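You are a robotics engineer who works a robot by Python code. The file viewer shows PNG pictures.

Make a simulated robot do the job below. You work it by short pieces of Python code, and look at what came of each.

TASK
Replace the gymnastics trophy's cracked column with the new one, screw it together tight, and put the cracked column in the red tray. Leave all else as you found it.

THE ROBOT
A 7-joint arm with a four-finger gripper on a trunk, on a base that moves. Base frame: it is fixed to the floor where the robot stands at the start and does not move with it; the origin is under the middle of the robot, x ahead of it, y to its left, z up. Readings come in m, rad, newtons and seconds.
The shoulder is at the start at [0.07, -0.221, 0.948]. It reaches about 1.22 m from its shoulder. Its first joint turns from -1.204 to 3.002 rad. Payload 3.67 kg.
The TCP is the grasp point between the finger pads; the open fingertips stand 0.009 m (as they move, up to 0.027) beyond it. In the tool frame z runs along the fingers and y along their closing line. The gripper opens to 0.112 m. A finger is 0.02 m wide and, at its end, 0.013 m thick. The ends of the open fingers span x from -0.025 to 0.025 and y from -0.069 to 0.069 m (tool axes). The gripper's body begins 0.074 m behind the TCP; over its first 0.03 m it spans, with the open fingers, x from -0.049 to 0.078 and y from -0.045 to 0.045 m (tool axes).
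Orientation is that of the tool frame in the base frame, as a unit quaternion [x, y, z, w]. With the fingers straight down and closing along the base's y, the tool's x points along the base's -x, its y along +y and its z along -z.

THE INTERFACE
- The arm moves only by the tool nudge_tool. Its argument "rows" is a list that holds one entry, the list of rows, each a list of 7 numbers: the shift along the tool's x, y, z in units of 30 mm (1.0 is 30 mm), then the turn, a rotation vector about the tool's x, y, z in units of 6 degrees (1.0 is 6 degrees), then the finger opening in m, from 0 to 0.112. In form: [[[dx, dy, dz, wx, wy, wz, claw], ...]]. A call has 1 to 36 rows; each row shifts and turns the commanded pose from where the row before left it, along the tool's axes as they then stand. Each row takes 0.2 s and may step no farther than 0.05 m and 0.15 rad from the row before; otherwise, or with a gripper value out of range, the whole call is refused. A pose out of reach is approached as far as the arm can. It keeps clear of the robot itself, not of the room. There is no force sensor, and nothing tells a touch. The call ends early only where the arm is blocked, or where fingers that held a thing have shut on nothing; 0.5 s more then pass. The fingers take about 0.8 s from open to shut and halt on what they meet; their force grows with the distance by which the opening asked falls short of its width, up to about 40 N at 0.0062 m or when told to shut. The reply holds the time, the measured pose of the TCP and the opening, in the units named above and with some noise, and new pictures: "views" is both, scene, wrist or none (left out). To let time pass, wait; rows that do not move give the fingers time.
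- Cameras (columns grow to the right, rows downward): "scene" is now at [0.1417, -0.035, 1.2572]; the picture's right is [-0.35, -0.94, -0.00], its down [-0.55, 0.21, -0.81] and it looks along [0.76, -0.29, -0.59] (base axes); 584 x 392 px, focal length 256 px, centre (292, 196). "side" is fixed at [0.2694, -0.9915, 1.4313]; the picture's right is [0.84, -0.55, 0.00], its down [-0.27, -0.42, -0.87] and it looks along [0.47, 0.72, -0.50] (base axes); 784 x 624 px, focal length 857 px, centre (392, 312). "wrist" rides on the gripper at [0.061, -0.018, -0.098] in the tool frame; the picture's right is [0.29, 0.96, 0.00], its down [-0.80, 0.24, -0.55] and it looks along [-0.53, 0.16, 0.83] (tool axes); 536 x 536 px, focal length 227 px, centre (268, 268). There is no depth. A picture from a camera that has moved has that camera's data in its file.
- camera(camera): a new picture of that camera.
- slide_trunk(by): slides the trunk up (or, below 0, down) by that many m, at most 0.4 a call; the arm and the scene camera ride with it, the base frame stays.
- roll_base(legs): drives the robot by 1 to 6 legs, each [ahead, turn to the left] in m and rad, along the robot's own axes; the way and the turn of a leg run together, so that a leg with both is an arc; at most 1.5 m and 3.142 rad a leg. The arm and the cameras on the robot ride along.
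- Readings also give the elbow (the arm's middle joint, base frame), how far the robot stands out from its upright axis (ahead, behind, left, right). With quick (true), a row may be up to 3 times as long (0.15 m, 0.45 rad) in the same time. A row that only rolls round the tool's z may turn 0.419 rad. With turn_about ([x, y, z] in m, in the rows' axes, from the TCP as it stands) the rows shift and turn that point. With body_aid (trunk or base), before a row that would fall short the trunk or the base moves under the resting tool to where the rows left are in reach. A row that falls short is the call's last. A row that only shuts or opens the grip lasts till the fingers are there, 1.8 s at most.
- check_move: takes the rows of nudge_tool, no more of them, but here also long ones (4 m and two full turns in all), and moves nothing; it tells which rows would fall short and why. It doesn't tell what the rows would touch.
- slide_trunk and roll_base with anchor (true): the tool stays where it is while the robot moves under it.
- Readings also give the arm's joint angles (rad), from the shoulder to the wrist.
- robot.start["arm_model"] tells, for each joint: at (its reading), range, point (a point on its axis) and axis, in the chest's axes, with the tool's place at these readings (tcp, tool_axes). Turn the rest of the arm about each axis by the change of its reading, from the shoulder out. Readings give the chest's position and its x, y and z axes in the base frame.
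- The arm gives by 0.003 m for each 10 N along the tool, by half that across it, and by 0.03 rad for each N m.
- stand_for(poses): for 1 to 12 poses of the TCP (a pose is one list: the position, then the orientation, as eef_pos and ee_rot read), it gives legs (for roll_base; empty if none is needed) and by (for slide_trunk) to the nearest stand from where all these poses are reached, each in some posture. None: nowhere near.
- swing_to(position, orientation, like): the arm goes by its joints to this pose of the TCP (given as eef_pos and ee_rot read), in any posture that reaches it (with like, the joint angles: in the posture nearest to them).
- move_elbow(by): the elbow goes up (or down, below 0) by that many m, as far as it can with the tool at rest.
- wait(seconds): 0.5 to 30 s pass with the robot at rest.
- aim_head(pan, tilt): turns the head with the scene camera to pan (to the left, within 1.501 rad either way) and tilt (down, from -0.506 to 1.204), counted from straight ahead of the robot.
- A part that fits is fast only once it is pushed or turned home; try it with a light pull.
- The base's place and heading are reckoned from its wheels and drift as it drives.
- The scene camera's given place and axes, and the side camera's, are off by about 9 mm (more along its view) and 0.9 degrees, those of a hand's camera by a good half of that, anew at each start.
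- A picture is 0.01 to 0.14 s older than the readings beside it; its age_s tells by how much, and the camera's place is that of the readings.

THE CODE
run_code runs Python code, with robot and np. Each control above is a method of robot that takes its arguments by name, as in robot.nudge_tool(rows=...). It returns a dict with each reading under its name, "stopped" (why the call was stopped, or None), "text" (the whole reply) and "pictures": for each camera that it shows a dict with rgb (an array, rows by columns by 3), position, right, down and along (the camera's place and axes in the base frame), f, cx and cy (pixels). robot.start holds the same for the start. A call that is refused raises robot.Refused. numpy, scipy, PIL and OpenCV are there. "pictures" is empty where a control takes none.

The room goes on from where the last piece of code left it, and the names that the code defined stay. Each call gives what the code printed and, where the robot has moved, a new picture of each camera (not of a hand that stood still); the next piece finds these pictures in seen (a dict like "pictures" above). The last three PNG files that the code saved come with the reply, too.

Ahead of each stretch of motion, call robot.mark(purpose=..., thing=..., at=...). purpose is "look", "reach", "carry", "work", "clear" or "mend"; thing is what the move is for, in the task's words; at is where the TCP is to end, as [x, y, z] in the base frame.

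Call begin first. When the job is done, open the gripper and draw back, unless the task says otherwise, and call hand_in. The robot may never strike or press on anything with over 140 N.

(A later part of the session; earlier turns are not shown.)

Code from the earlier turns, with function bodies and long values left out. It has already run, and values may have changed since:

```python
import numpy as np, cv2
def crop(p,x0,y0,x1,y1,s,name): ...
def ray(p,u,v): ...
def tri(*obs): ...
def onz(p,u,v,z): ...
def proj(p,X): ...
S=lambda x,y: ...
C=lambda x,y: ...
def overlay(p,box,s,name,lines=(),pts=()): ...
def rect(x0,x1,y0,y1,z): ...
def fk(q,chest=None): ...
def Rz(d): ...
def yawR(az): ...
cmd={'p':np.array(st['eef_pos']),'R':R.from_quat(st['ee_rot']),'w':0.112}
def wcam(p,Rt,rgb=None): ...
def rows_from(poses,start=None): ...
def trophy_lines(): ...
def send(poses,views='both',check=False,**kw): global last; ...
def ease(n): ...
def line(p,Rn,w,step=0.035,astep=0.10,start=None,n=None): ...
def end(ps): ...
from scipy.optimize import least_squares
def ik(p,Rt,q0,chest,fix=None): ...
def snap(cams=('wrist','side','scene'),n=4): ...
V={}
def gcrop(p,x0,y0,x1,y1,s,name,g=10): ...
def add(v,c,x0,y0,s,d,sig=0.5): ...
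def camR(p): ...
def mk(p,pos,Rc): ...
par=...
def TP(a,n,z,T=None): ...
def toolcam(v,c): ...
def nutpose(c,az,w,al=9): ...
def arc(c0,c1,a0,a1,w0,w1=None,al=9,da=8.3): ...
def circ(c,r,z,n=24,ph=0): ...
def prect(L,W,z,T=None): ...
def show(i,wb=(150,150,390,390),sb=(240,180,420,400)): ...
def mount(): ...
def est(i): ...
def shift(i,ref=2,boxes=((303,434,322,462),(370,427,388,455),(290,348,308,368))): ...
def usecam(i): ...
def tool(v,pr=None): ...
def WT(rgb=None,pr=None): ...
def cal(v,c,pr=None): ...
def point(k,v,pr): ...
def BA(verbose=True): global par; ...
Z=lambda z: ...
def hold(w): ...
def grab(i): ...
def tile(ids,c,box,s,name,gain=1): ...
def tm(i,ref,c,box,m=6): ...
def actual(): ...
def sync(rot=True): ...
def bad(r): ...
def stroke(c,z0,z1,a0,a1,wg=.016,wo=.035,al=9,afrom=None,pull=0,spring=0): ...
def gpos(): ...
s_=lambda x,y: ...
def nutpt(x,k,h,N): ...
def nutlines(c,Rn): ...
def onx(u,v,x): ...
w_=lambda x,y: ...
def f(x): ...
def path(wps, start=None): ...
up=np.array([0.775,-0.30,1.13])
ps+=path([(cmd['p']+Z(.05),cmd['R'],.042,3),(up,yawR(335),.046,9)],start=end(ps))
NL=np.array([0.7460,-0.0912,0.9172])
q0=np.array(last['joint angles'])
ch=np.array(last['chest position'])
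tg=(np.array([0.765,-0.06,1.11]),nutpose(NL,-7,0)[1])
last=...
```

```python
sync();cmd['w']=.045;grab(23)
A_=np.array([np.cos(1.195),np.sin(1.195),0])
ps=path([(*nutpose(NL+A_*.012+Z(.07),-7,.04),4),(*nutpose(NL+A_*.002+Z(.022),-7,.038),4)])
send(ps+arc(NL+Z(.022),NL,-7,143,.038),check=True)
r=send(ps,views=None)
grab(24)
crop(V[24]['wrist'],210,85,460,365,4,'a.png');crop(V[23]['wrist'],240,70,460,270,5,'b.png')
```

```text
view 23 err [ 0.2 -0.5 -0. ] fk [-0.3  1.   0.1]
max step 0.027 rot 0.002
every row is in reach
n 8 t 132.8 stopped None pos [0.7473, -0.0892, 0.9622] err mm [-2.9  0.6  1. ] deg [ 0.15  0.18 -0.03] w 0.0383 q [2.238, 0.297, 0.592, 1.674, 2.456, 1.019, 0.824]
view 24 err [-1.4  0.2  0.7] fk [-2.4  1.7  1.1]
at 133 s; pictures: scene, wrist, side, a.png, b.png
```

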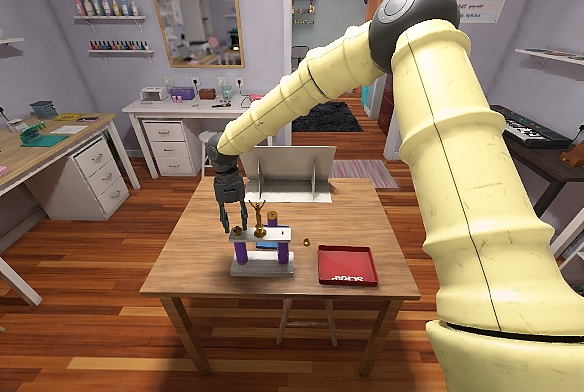

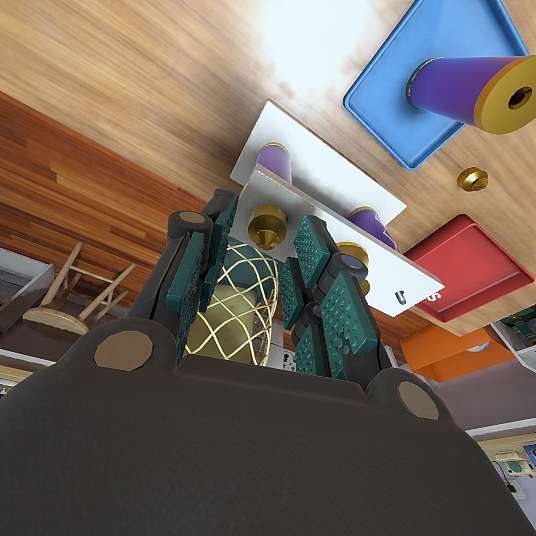

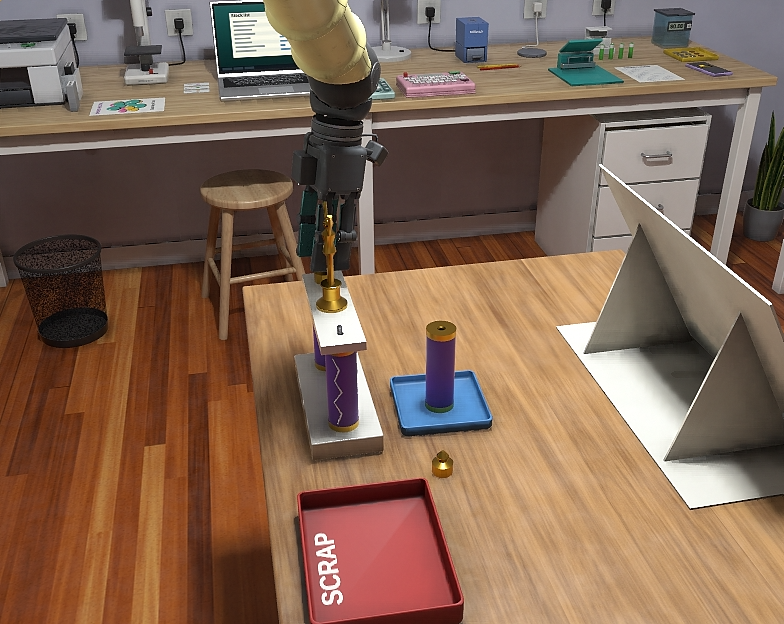

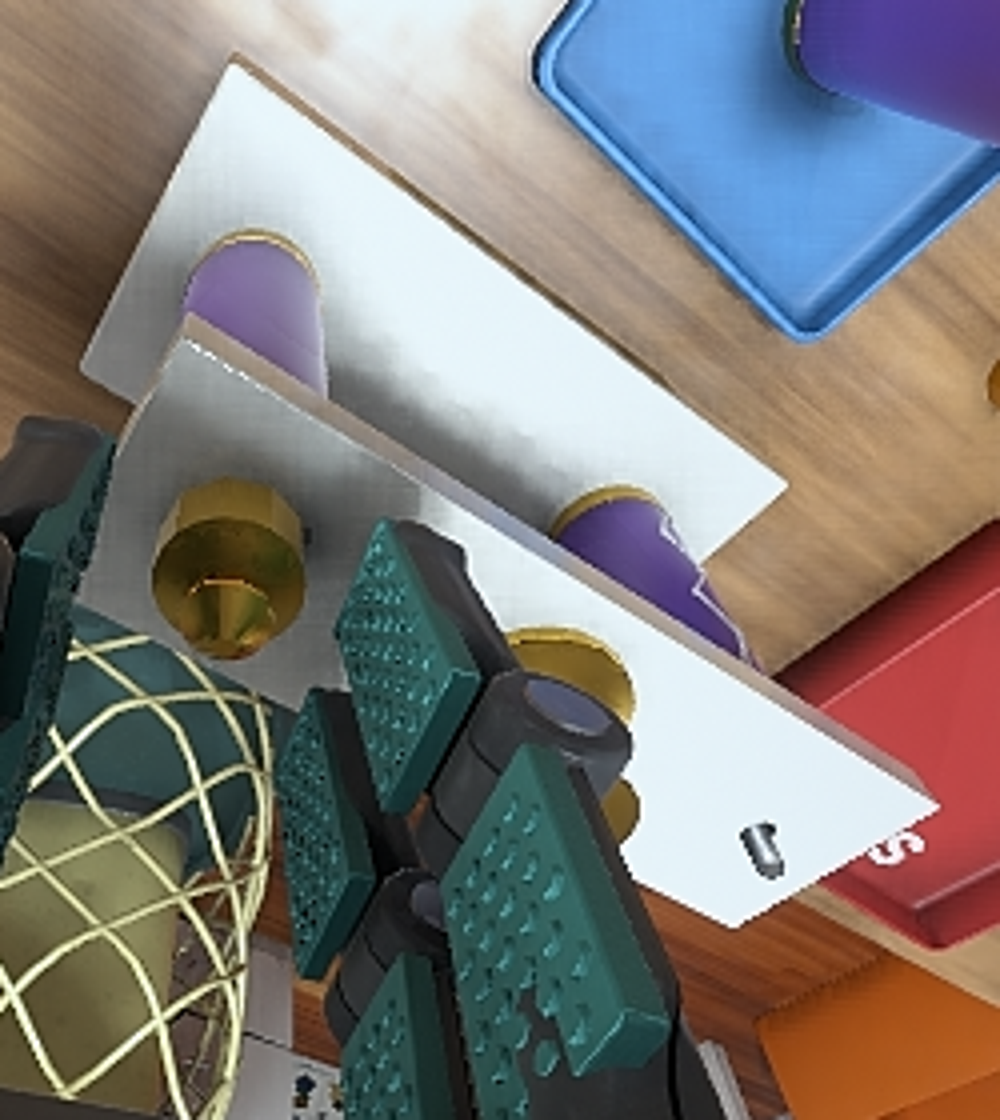

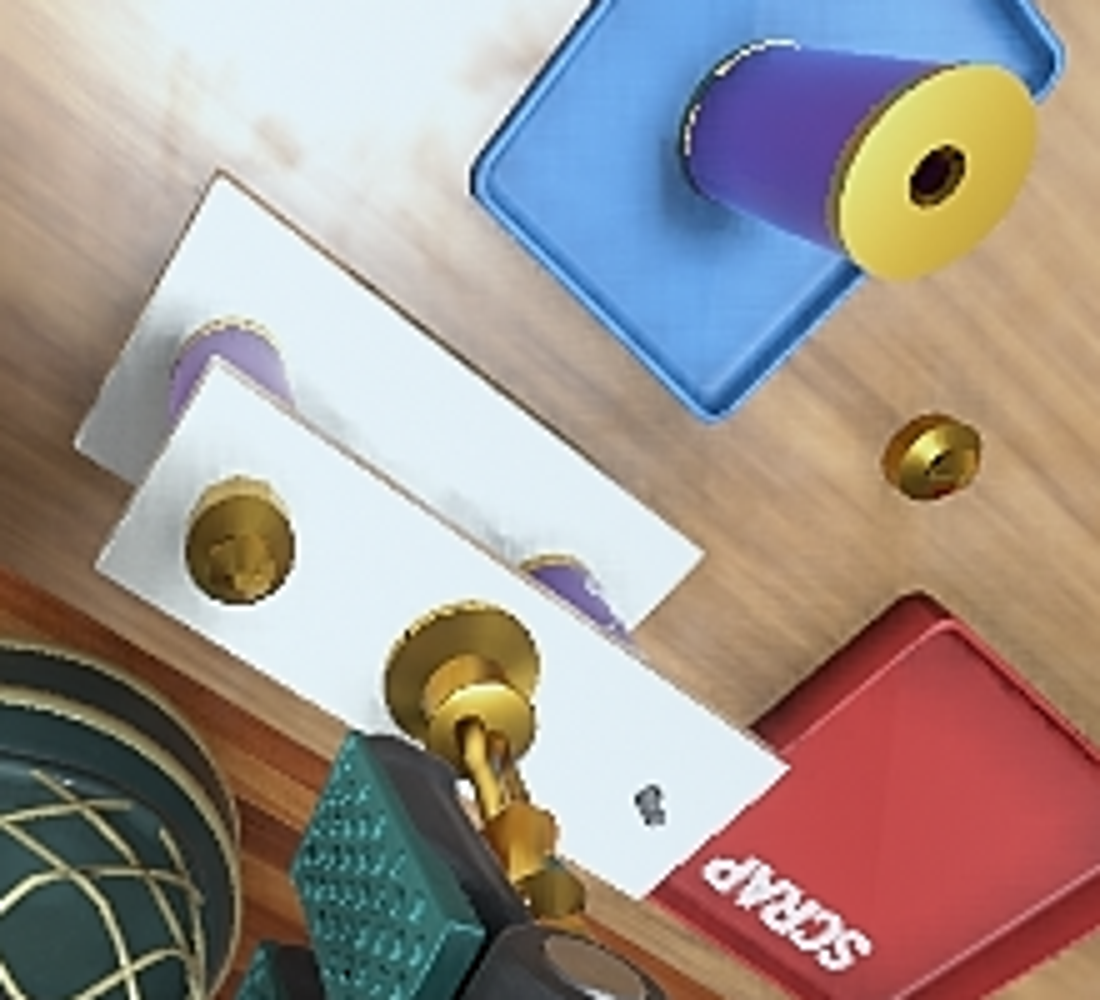

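```python
def pts(v,c,x0,y0,s,d): return [(v,c,k,x0+a/s,y0+b/s) for k,(a,b) in d.items()]
def fitT(obs):
    vs=sorted({o[0] for o in obs if o[1]=='wrist'})
    def un(x):
        pr=dict(par)
        for j,v in enumerate(vs): pr[('v',v)]=x[7+6*j:13+6*j]
        return pr
    def f(x):
        pr=un(x);e=[]
        for v,c,k,u,w in obs:
            if k[0]=='rod': X=TP(k[1]*.07,0,x[6],x[:3])
            else: X=point(k,v,dict(pr,T=x[3:6] if k[0] in('pt','pb') else x[:3]))
            e+=list((proj(cal(v,c,pr),X)-[u,w])/.5)
        for j in range(len(vs)): e+=list(x[7+6*j:13+6*j]/([.0007]*3+[.002]*3))
        e+=list((x[:3]-x[3:6])/[.02,.02,.2]);e.append((x[6]-.918)/.01)
        return np.array(e)
    s=least_squares(f,np.r_[par['T'],par['T'],.918,np.zeros(6*len(vs))],x_scale=1e-3);x=s.x
    print('rms',np.sqrt(np.mean(s.fun**2)).round(2),'base',x[:2].round(4),np.degrees(x[2]).round(2),'plate',x[3:5].round(4),np.degrees(x[5]).round(2),'rod',x[6].round(4))
    print('rods',TP(-.07,0,0,x[:3]).round(4),TP(.07,0,0,x[:3]).round(4))
    for j,v in enumerate(vs): par[('v',v)]=x[7+6*j:13+6*j];print(v,(par[('v',v)]*1e3).round(1))
    return x[:3],x[3:6]
ob=pts(24,'wrist',210,85,4,{('bt',1,1):(233,62),('bt',1,-1):(79,369),('bt',-1,1):(789,487),('pt',1,1):(185,338),('pt',-1,1):(941,806),('pt',-1,-1):(734,930),('rod',-1):(771,869)})
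ob+=pts(23,'wrist',240,70,5,{('bt',1,1):(218,175),('bt',1,-1):(74,446),('bt',-1,1):(707,552),('pt',1,1):(216,360),('pt',1,-1):(94,569),('pt',-1,1):(790,768),('pt',-1,-1):(638,899),('rod',-1):(655,815),'new':(938,174)})
ob+=pts(22,'side',280,190,4,{('bt',1,-1):(57,661),('bt',-1,-1):(127,1017),('bt',-1,1):(413,980),('pt',1,-1):(88,338),('pt',1,1):(247,324),('pt',-1,-1):(163,628),('pt',-1,1):(345,608),('rod',-1):(238,545)})
Tb,Tp=fitT(ob)
print(onz(cal(24,'wrist'),210+229/4,85+587/4,.921),tool(24)[0],actual()[0])
```

```text
rms 0.58 base [ 0.7193 -0.1566] 68.49 plate [ 0.7195 -0.1573] 68.81 rod 0.9182
rods [ 0.6936 -0.2218  0.    ] [ 0.7449 -0.0915  0.    ]
23 [ 0.1  0.3 -0.3  1.7 -1.1 -0.4]
24 [ 0.6  0.5 -0.5  0.6 -0.2  0.4]
[ 0.7438 -0.0919  0.921 ] [ 0.7493884  -0.08914133  0.96135484] [ 0.74845707 -0.08909979  0.96203442]
at 133 s; pictures: none, as the robot has not moved
```

```python
NL=np.array([0.7442,-0.0918,0.9172])
cmd['p'],cmd['R']=tool(24);cmd['w']=.038
r=send(line(*nutpose(NL,-7,.035),step=.008),views=None)
robot.mark(purpose='work',thing='unscrew the left nut',at=nutpose(NL,143,0)[0].tolist())
print(gpos())
sync();g=nutpose(NL+Z(.0005),-7,.016)
r=send([(g[0],g[1],.031),g]+arc(NL+Z(.0005),NL+Z(.001),-7,143,.016),views=None)
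grab(25);shift(25,22);print(gpos());show(25,sb=(250,120,430,370));crop(V[25]['scene'],190,160,310,280,8,'c.png')
```

```text
n 3 t 133.8 stopped None pos [0.7473, -0.092, 0.9402] err mm [-0.4  0.2  1. ] deg [ 0.16  0.3  -0.03] w 0.0356 q [2.213, 0.297, 0.583, 1.679, 2.438, 0.991, 0.827]
[ 0.74385666 -0.09147939  0.91836422]
n 22 t 138.8 stopped None pos [0.7426, -0.0898, 0.9411] err mm [ 1.2 -0.1  0.9] deg [ 0.2  -0.5  -0.16] w 0.0239 q [2.112, 0.461, 0.843, 1.852, 1.784, 1.065, -1.3]
view 25 err [ 1.4 -0.2  1.1] fk [ 1.2 -1.2  2.3]
base shift px [(0.125, 0.0, 0.99), (0.125, 0.25, 0.97), (0.0, 0.0, 1.0)]
[ 0.74573233 -0.09227188  0.91972158]
at 139 s; pictures: scene, wrist, side, a.png, b.png, c.png
```

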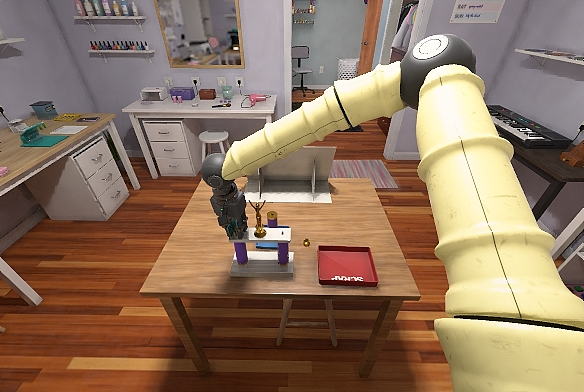

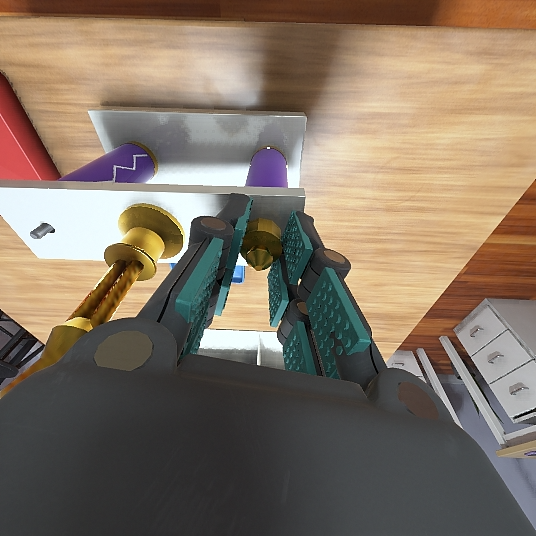

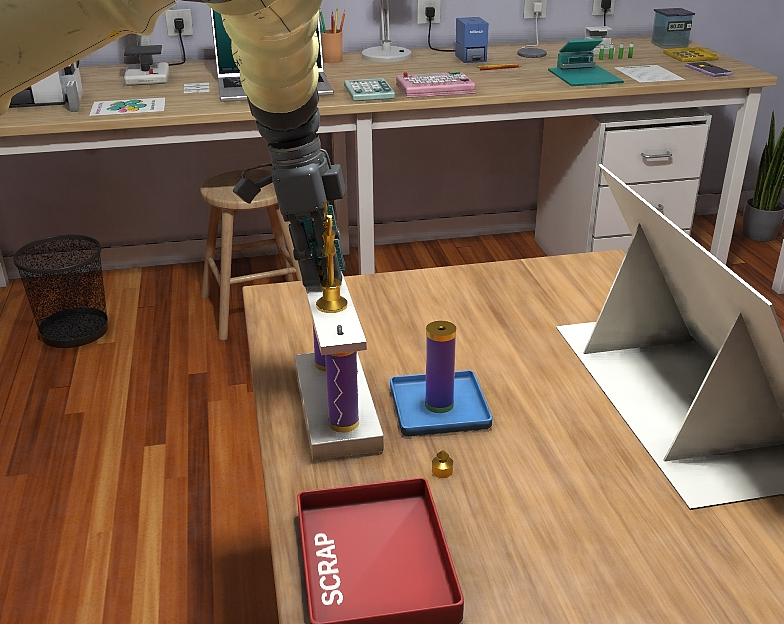

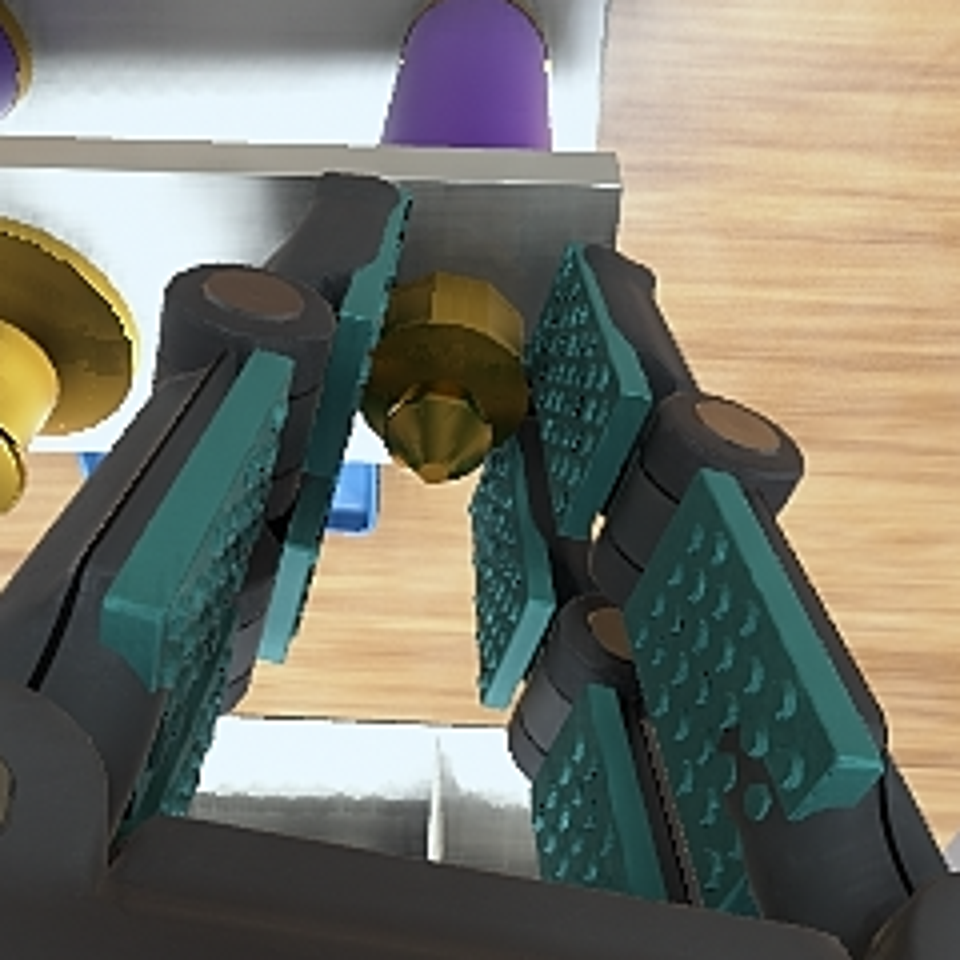

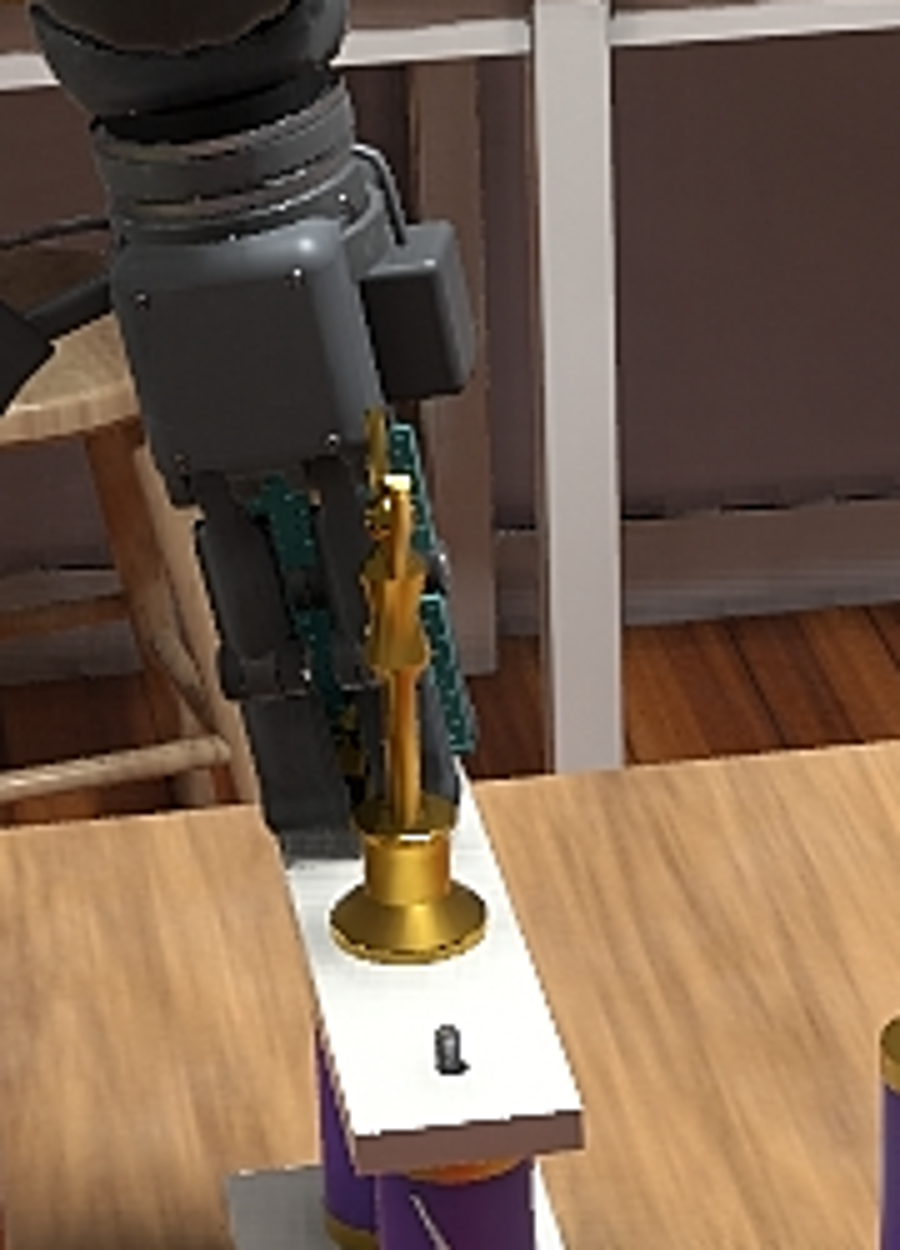

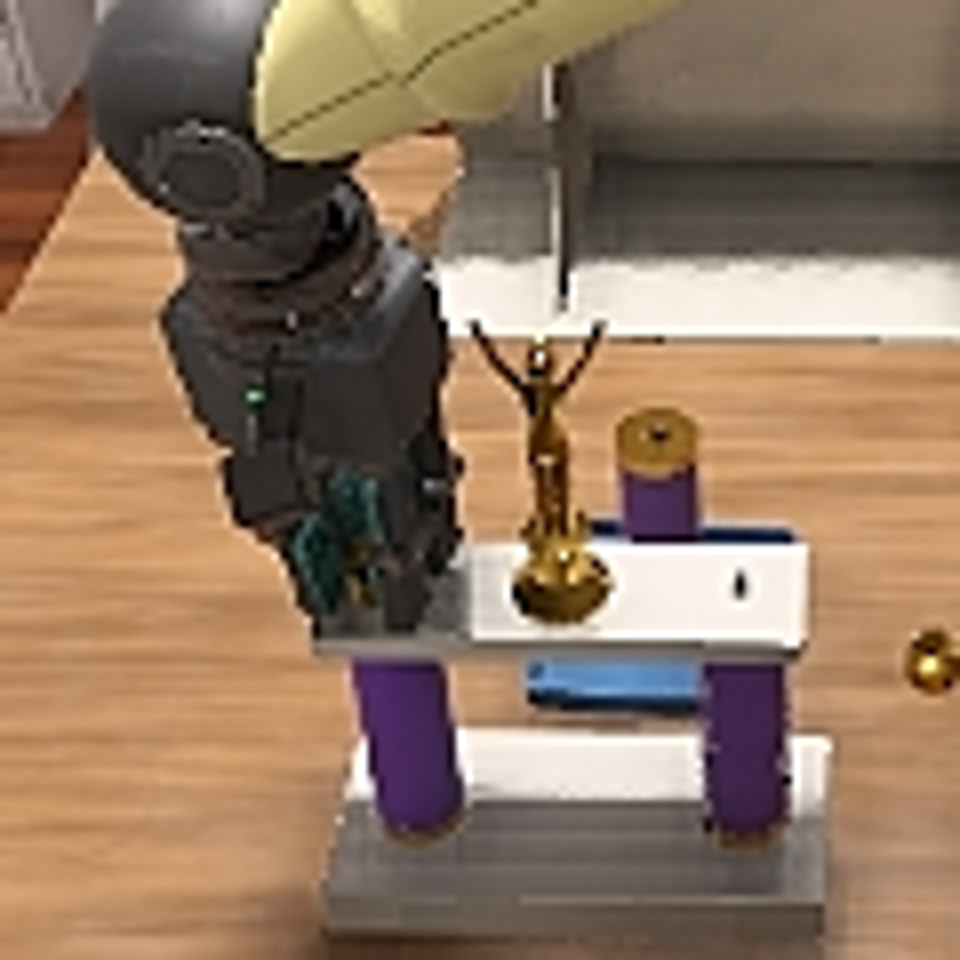

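```python
NL=np.array([0.7447,-0.0919,0.9172]);k=26
for s in range(7):
    e=stroke(NL,.0006,.001,-7,143,wg=.019,spring=-.0005)
    grab(k);shift(k,25);print('body side',tm(k,25,'side',(236,160,322,215)),'nut wrist',tm(k,25,'wrist',(246,244,274,272),8))
    k+=1
    if e is None or np.abs(e).max()>.003: break
show(k-1,sb=(250,120,430,370));print(k)
```

```text
n 21 t 143.6 stopped None pos [0.7453, -0.0899, 0.94] err mm [-2.9  2.4  0.2] deg [-0.53  0.23  0.14] w 0.0357 q [2.215, 0.286, 0.578, 1.681, 2.435, 0.99, 0.834]
n 22 t 148.8 stopped None pos [0.7413, -0.0906, 0.9394] err mm [-0.6 -0.8 -0.8] deg [ 0.3   0.06 -0.65] w 0.0237 q [2.107, 0.463, 0.85, 1.847, 1.792, 1.073, -1.302]
   end err [-0.4 -0.3  0.4]
view 26 err [-0.2 -1.   0. ] fk [-1.   1.3  1.1]
base shift px [(0.0, 0.0, 1.0), (0.0, 0.0, 1.0), (0.0, 0.0, 1.0)]
body side (0.8, -0.2, 0.96) nut wrist (0.0, 0.6, 0.94)
n 21 t 153.6 stopped None pos [0.7495, -0.0912, 0.9401] err mm [1.3 1.1 0.3] deg [ 0.05 -0.51  0.78] w 0.0344 q [2.208, 0.298, 0.59, 1.677, 2.419, 0.988, 0.829]
n 22 t 158.7 stopped None pos [0.7416, -0.0912, 0.9406] err mm [-0.3 -1.4  0.4] deg [ 0.16  0.33 -0.82] w 0.0235 q [2.103, 0.464, 0.853, 1.843, 1.796, 1.08, -1.302]
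   end err [-0.4 -1.3  0.2]
view 27 err [-0.  -1.4  0.3] fk [-1.1 -1.  -0.2]
base shift px [(-0.125, 0.0, 1.0), (-0.125, 0.0, 1.0), (-0.125, 0.0, 1.0)]
body side (0.9, -0.4, 0.94) nut wrist (-0.1, 1.3, 0.89)
n 21 t 163.5 stopped None pos [0.748, -0.0907, 0.9411] err mm [-0.2  1.6  1.3] deg [ 0.14 -0.39  0.31] w 0.0351 q [2.199, 0.311, 0.606, 1.679, 2.4, 0.997, 0.848]
n 22 t 168.7 stopped None pos [0.7425, -0.0899, 0.9416] err mm [ 0.6 -0.1  1.4] deg [-0.26  0.24 -0.48] w 0.0235 q [2.094, 0.468, 0.866, 1.843, 1.782, 1.094, -1.3]
   end err [-0.1 -0.2  0.5]
view 28 err [ 0.3 -0.5  0.6] fk [-0.8  0.5  0.3]
base shift px [(-0.125, 0.0, 1.0), (-0.125, 0.0, 1.0), (-0.125, 0.0, 1.0)]
body side (0.5, -0.6, 0.96) nut wrist (-0.4, 1.8, 0.91)
n 21 t 173.5 stopped None pos [0.7472, -0.0912, 0.9403] err mm [-1.   1.1  0.5] deg [ 0.19 -0.17  0.78] w 0.0354 q [2.197, 0.316, 0.611, 1.679, 2.396, 1.002, 0.843]
n 22 t 178.6 stopped None pos [0.7424, -0.0896, 0.9401] err mm [ 0.5  0.2 -0.1] deg [-0.04  0.17 -0.46] w 0.0237 q [2.089, 0.475, 0.874, 1.843, 1.778, 1.1, -1.3]
   end err [ 0.7 -0.6  0.5]
view 29 err [ 1.  -0.2  0.1] fk [-0.1 -1.3  1.3]
base shift px [(-0.25, 0.0, 1.0), (-0.25, 0.125, 1.0), (-0.125, 0.0, 1.0)]
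body side (0.8, -0.3, 0.95) nut wrist (-0.3, 2.3, 0.9)
n 21 t 183.4 stopped None pos [0.7486, -0.0893, 0.9407] err mm [0.4 3.  0.9] deg [-0.07 -0.38  0.57] w 0.0353 q [2.187, 0.328, 0.632, 1.679, 2.37, 1.016, 0.864]
n 22 t 188.4 stopped None pos [0.7432, -0.0893, 0.9401] err mm [ 1.3  0.5 -0.1] deg [ 0.13  0.22 -0.93] w 0.0235 q [2.084, 0.478, 0.883, 1.843, 1.775, 1.107, -1.293]
   end err [ 1.2  0.2 -0.4]
view 30 err [ 1.5  0.  -0.4] fk [ 0.5  0.7 -0.4]
base shift px [(-0.625, -0.125, 1.0), (-0.625, 0.125, 1.0), (-0.125, -0.125, 1.0)]
body side (1.0, -0.6, 0.95) nut wrist (-0.2, 2.3, 0.9)
n 21 t 193.3 stopped None pos [0.7462, -0.0941, 0.9397] err mm [-2.  -1.8 -0.1] deg [-0.17 -0.02  0.46] w 0.0347 q [2.187, 0.337, 0.635, 1.684, 2.365, 1.023, 0.867]
n 22 t 198.2 stopped None pos [0.7427, -0.0909, 0.9408] err mm [ 0.8 -1.1  0.6] deg [ 0.08  0.13 -0.56] w 0.0237 q [2.079, 0.482, 0.89, 1.843, 1.766, 1.112, -1.297]
   end err [ 1.1 -0.8  0.5]
view 31 err [ 1.2 -0.8  0.3] fk [ 1.1 -0.9  0.9]
base shift px [(-0.625, -0.125, 1.0), (-0.625, 0.125, 1.0), (-0.125, -0.125, 1.0)]
body side (0.8, -0.3, 0.96) nut wrist (-0.4, 2.9, 0.88)
n 21 t 203.0 stopped None pos [0.7462, -0.0903, 0.9394] err mm [-2.   2.  -0.4] deg [-0.06 -0.16  0.57] w 0.0353 q [2.178, 0.34, 0.651, 1.682, 2.347, 1.03, 0.881]
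n 22 t 208.0 stopped None pos [0.7424, -0.0889, 0.9416] err mm [0.5 0.9 1.4] deg [-0.02  0.29 -0.21] w 0.0234 q [2.072, 0.489, 0.901, 1.845, 1.761, 1.119, -1.299]
   end err [0.2 0.5 1.3]
view 32 err [0.5 0.3 1.3] fk [-0.4  0.9  1.3]
base shift px [(-1.0, -0.125, 0.99), (-1.125, 0.25, 1.0), (-0.125, -0.125, 1.0)]
body side (0.7, -0.3, 0.96) nut wrist (-0.4, 3.7, 0.89)
33
at 208 s; pictures: scene, wrist, side, a.png, b.png
```

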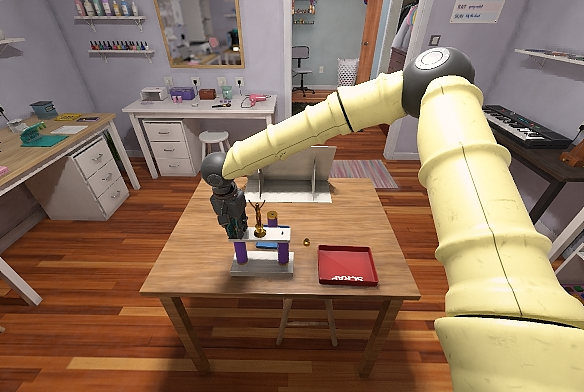

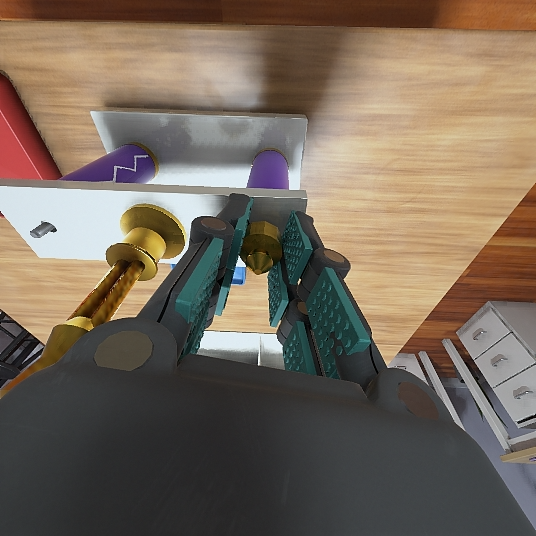

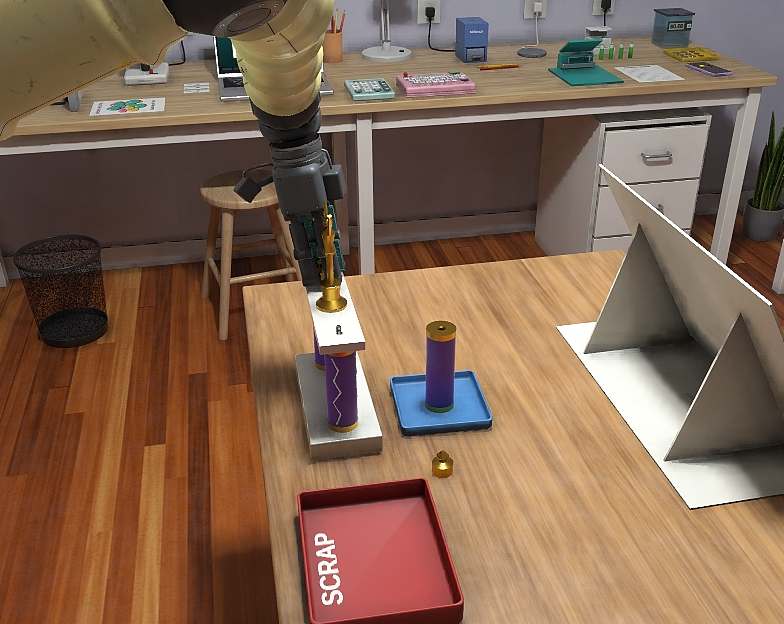

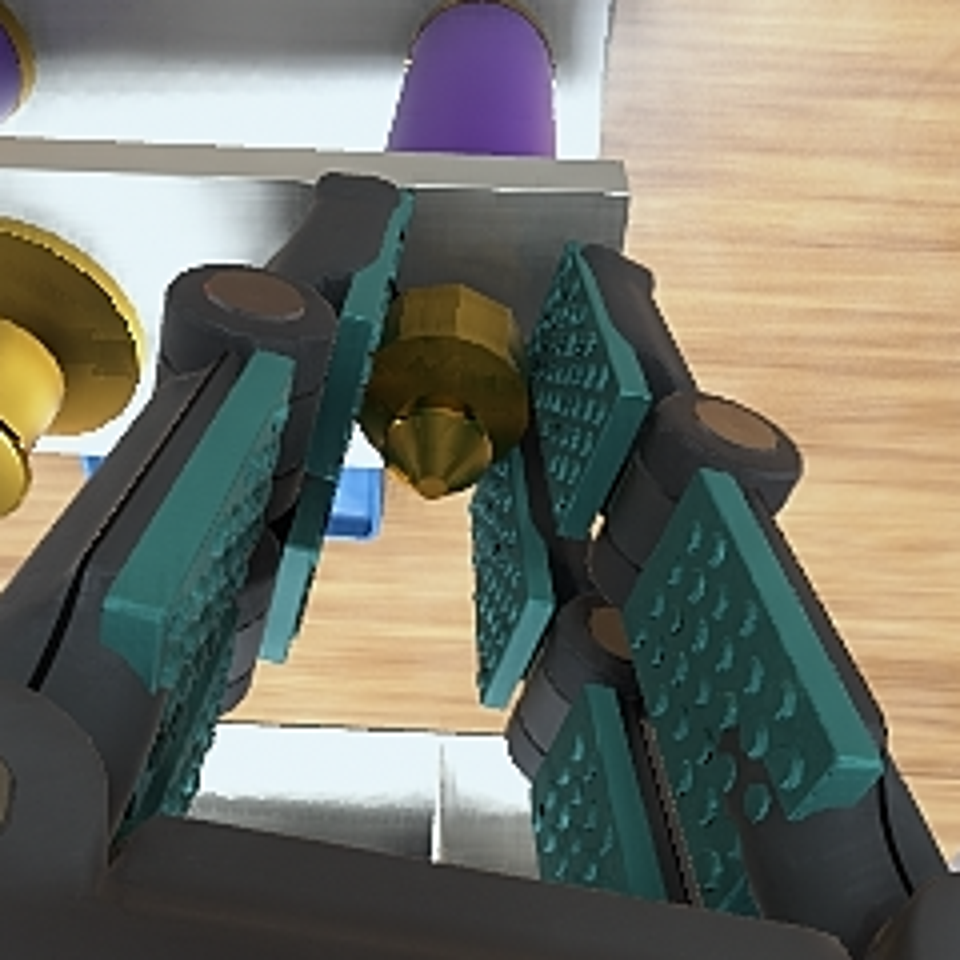

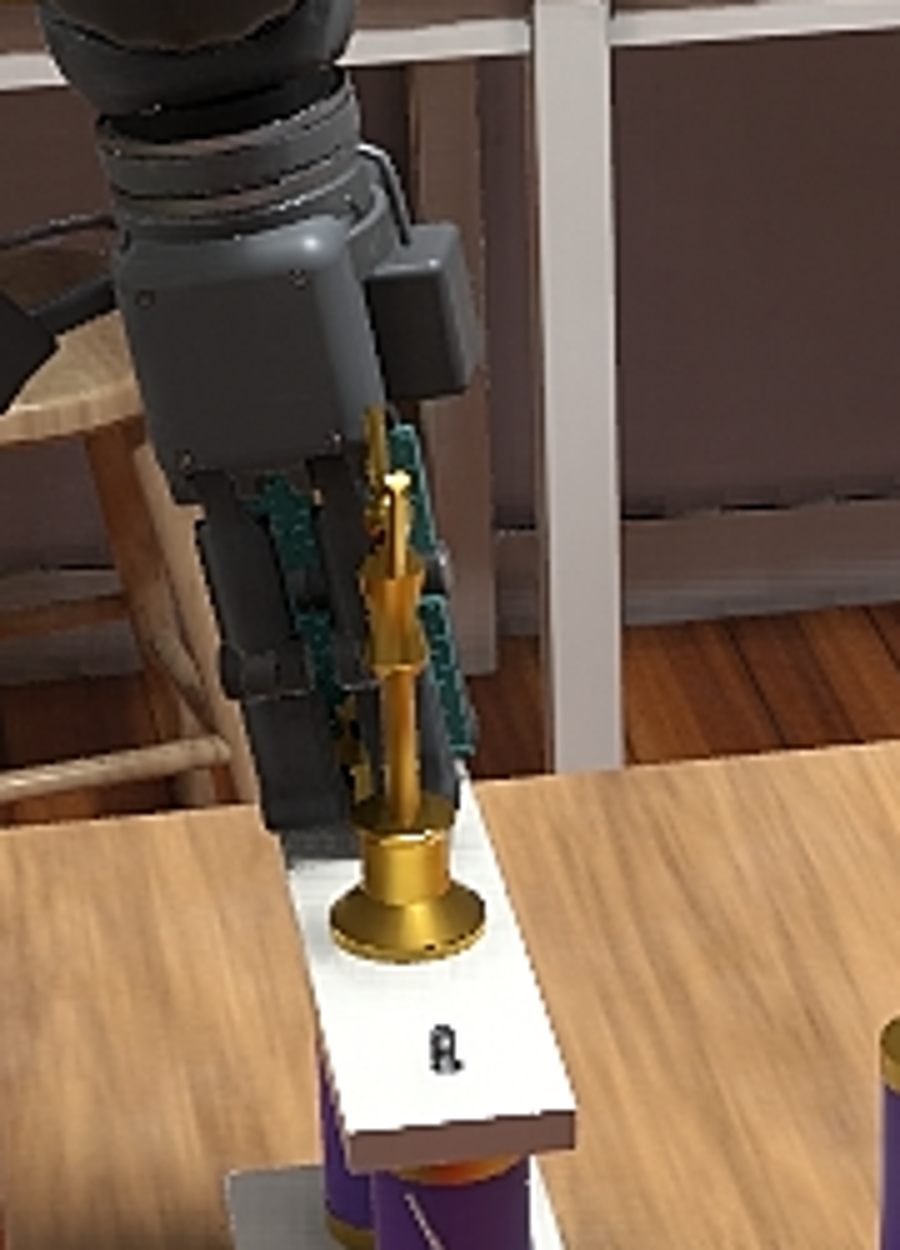

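```python
def pulltest(d=.0035,w=.019):
    global k
    grab(k);sync()
    send([(cmd['p']+Z(d*j),cmd['R'],w) for j in(.5,1,1,1)],views=None)
    grab(k+1);print('PULL body side',tm(k+1,k,'side',(236,160,322,215)),'nut wrist',tm(k+1,k,'wrist',(246,244,274,272),8),'ped wrist',tm(k+1,k,'wrist',(100,200,185,280),8),'ped side',tm(k+1,k,'side',(315,290,350,315)),'| nut vs first',tm(k,25,'wrist',(246,244,274,272),8))
    k+=2
e=stroke(NL,.0008,.0013,-7,143,wg=.019,spring=-.0005)
pulltest();show(k-1,sb=(250,120,430,370))
```

```text
n 21 t 212.9 stopped None pos [0.7487, -0.0913, 0.9395] err mm [ 0.5  1.  -0.5] deg [ 0.49 -0.29  0.29] w 0.0356 q [2.168, 0.354, 0.665, 1.677, 2.337, 1.035, 0.888]
n 22 t 217.9 stopped None pos [0.7418, -0.0898, 0.9405] err mm [-0.1  0.  -0. ] deg [ 0.08 -0.23 -0.54] w 0.0241 q [2.07, 0.489, 0.902, 1.847, 1.754, 1.121, -1.29]
   end err [-0.   0.3  0.2]
view 33 err [0.3 0.1 0.3] fk [-0.7  0.7  0. ]
n 4 t 218.8 stopped None pos [0.7418, -0.0898, 0.9405] err mm [-0.1 -0.3 -3.8] deg [-0.06  0.04  0.13] w 0.0241 q [2.072, 0.489, 0.902, 1.848, 1.754, 1.121, -1.292]
view 34 err [ 0.4 -0.2 -3.4] fk [-0.9 -0.3 -3. ]
PULL body side (0.1, 0.0, 0.99) nut wrist (0.0, 0.1, 0.97) ped wrist (-0.1, -0.6, 0.98) ped side (0.0, 0.0, 1.0) | nut vs first (-0.9, 4.8, 0.9)
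at 219 s; pictures: scene, wrist, side, a.png, b.png
```

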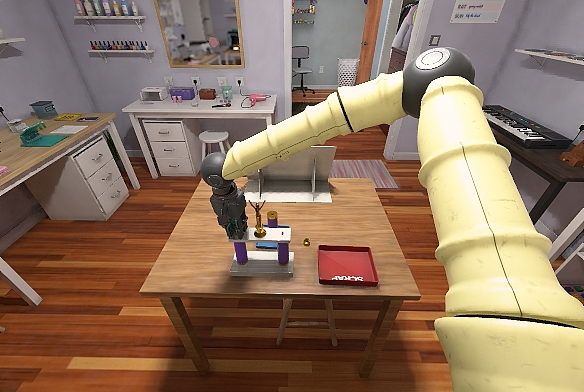

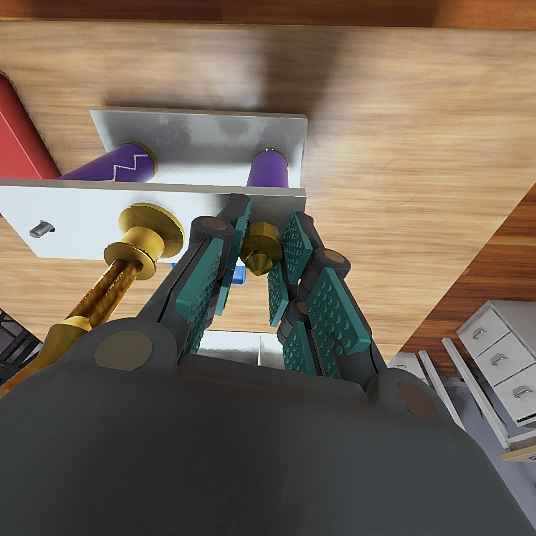

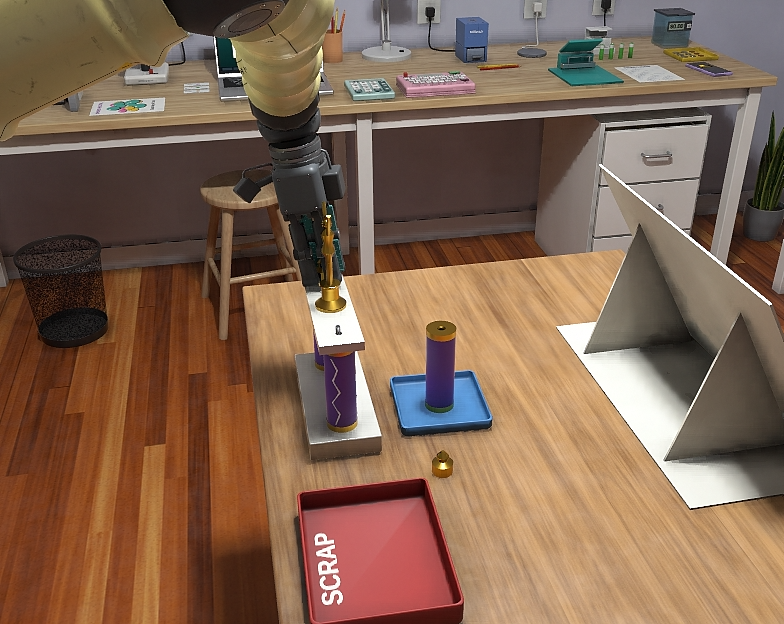

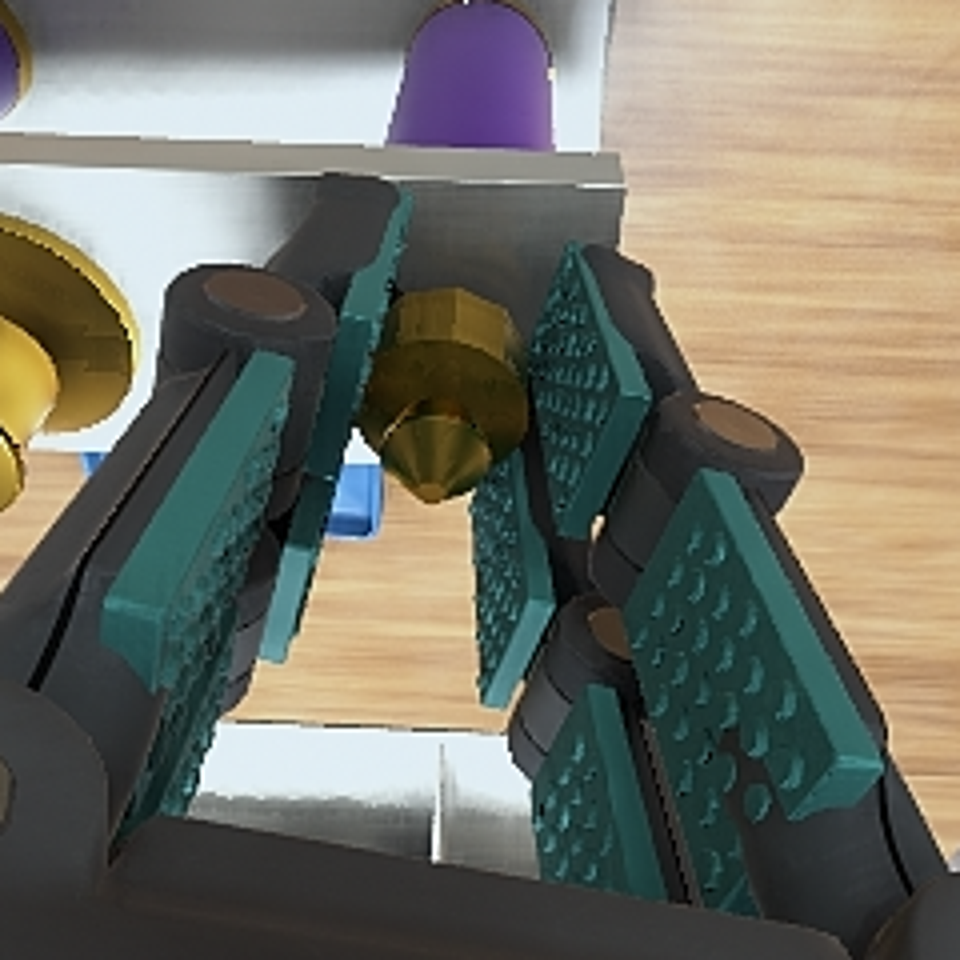

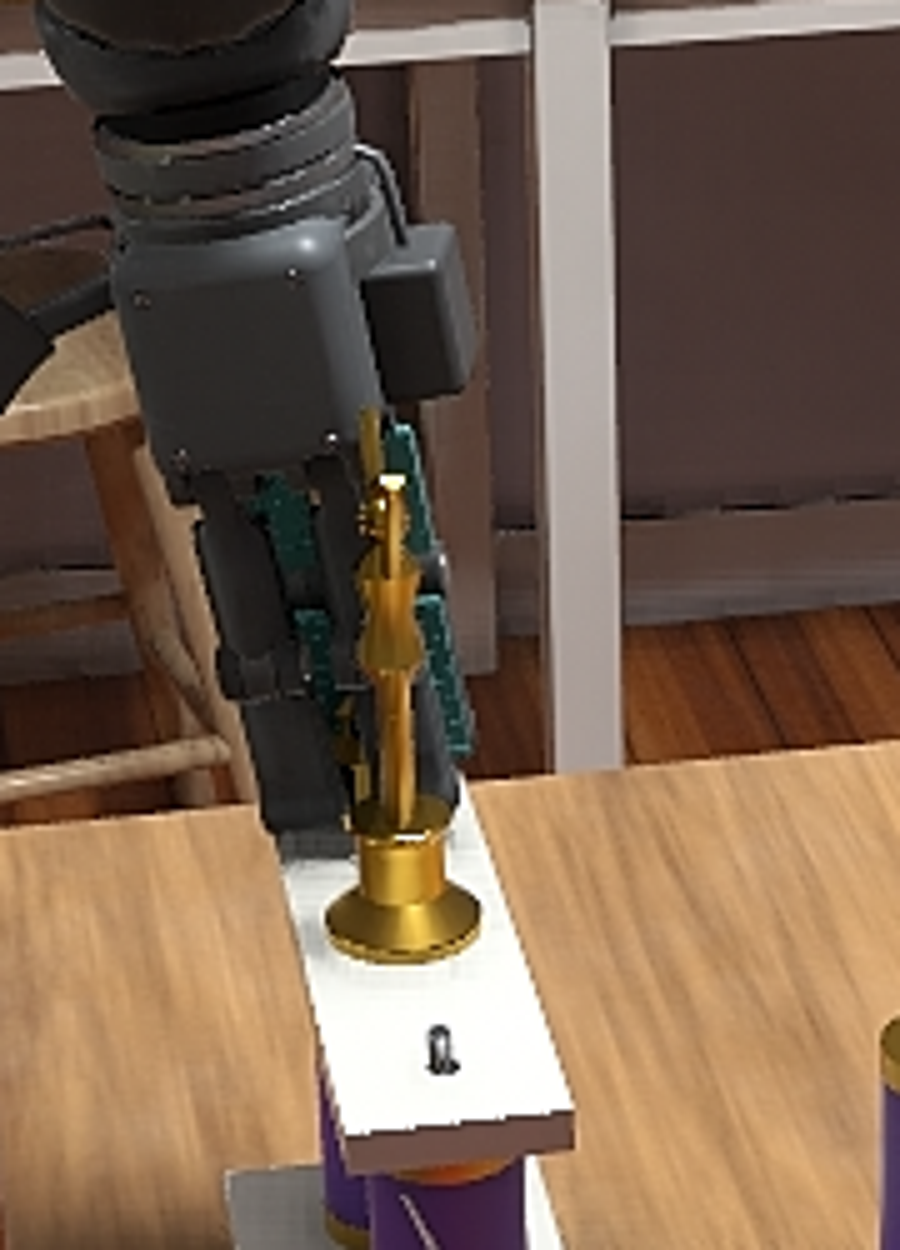

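```python
e=stroke(NL,.0015,.002,-7,143,wg=.019,spring=.002)
pulltest();show(k-1,sb=(250,120,430,370))
```

```text
n 21 t 223.6 stopped None pos [0.7491, -0.0925, 0.941] err mm [ 0.9 -0.2  0.3] deg [-0.27  0.21  0.47] w 0.0355 q [2.162, 0.356, 0.674, 1.676, 2.327, 1.052, 0.895]
n 22 t 229.0 stopped None pos [0.7408, -0.0902, 0.9408] err mm [-1.1 -0.4 -0.4] deg [-0.09 -0.06 -0.82] w 0.0239 q [2.066, 0.492, 0.908, 1.848, 1.749, 1.126, -1.286]
   end err [-0.5  0.4 -1. ]
view 35 err [-0.3 -0.1 -0.5] fk [-0.9  1.5 -2. ]
n 4 t 229.8 stopped None pos [0.7408, -0.0902, 0.9409] err mm [-0.6 -0.8 -2.8] deg [0.06 0.21 0.02] w 0.0239 q [2.066, 0.492, 0.908, 1.848, 1.751, 1.126, -1.286]
view 36 err [ 0.2 -0.5 -2.9] fk [-0.2 -0.6 -2.8]
PULL body side (0.1, 0.0, 0.99) nut wrist (0.0, 0.0, 0.99) ped wrist (0.0, -0.1, 0.99) ped side (0.0, 0.0, 1.0) | nut vs first (-0.9, 5.0, 0.9)
at 230 s; pictures: scene, wrist, side, a.png, b.png
```

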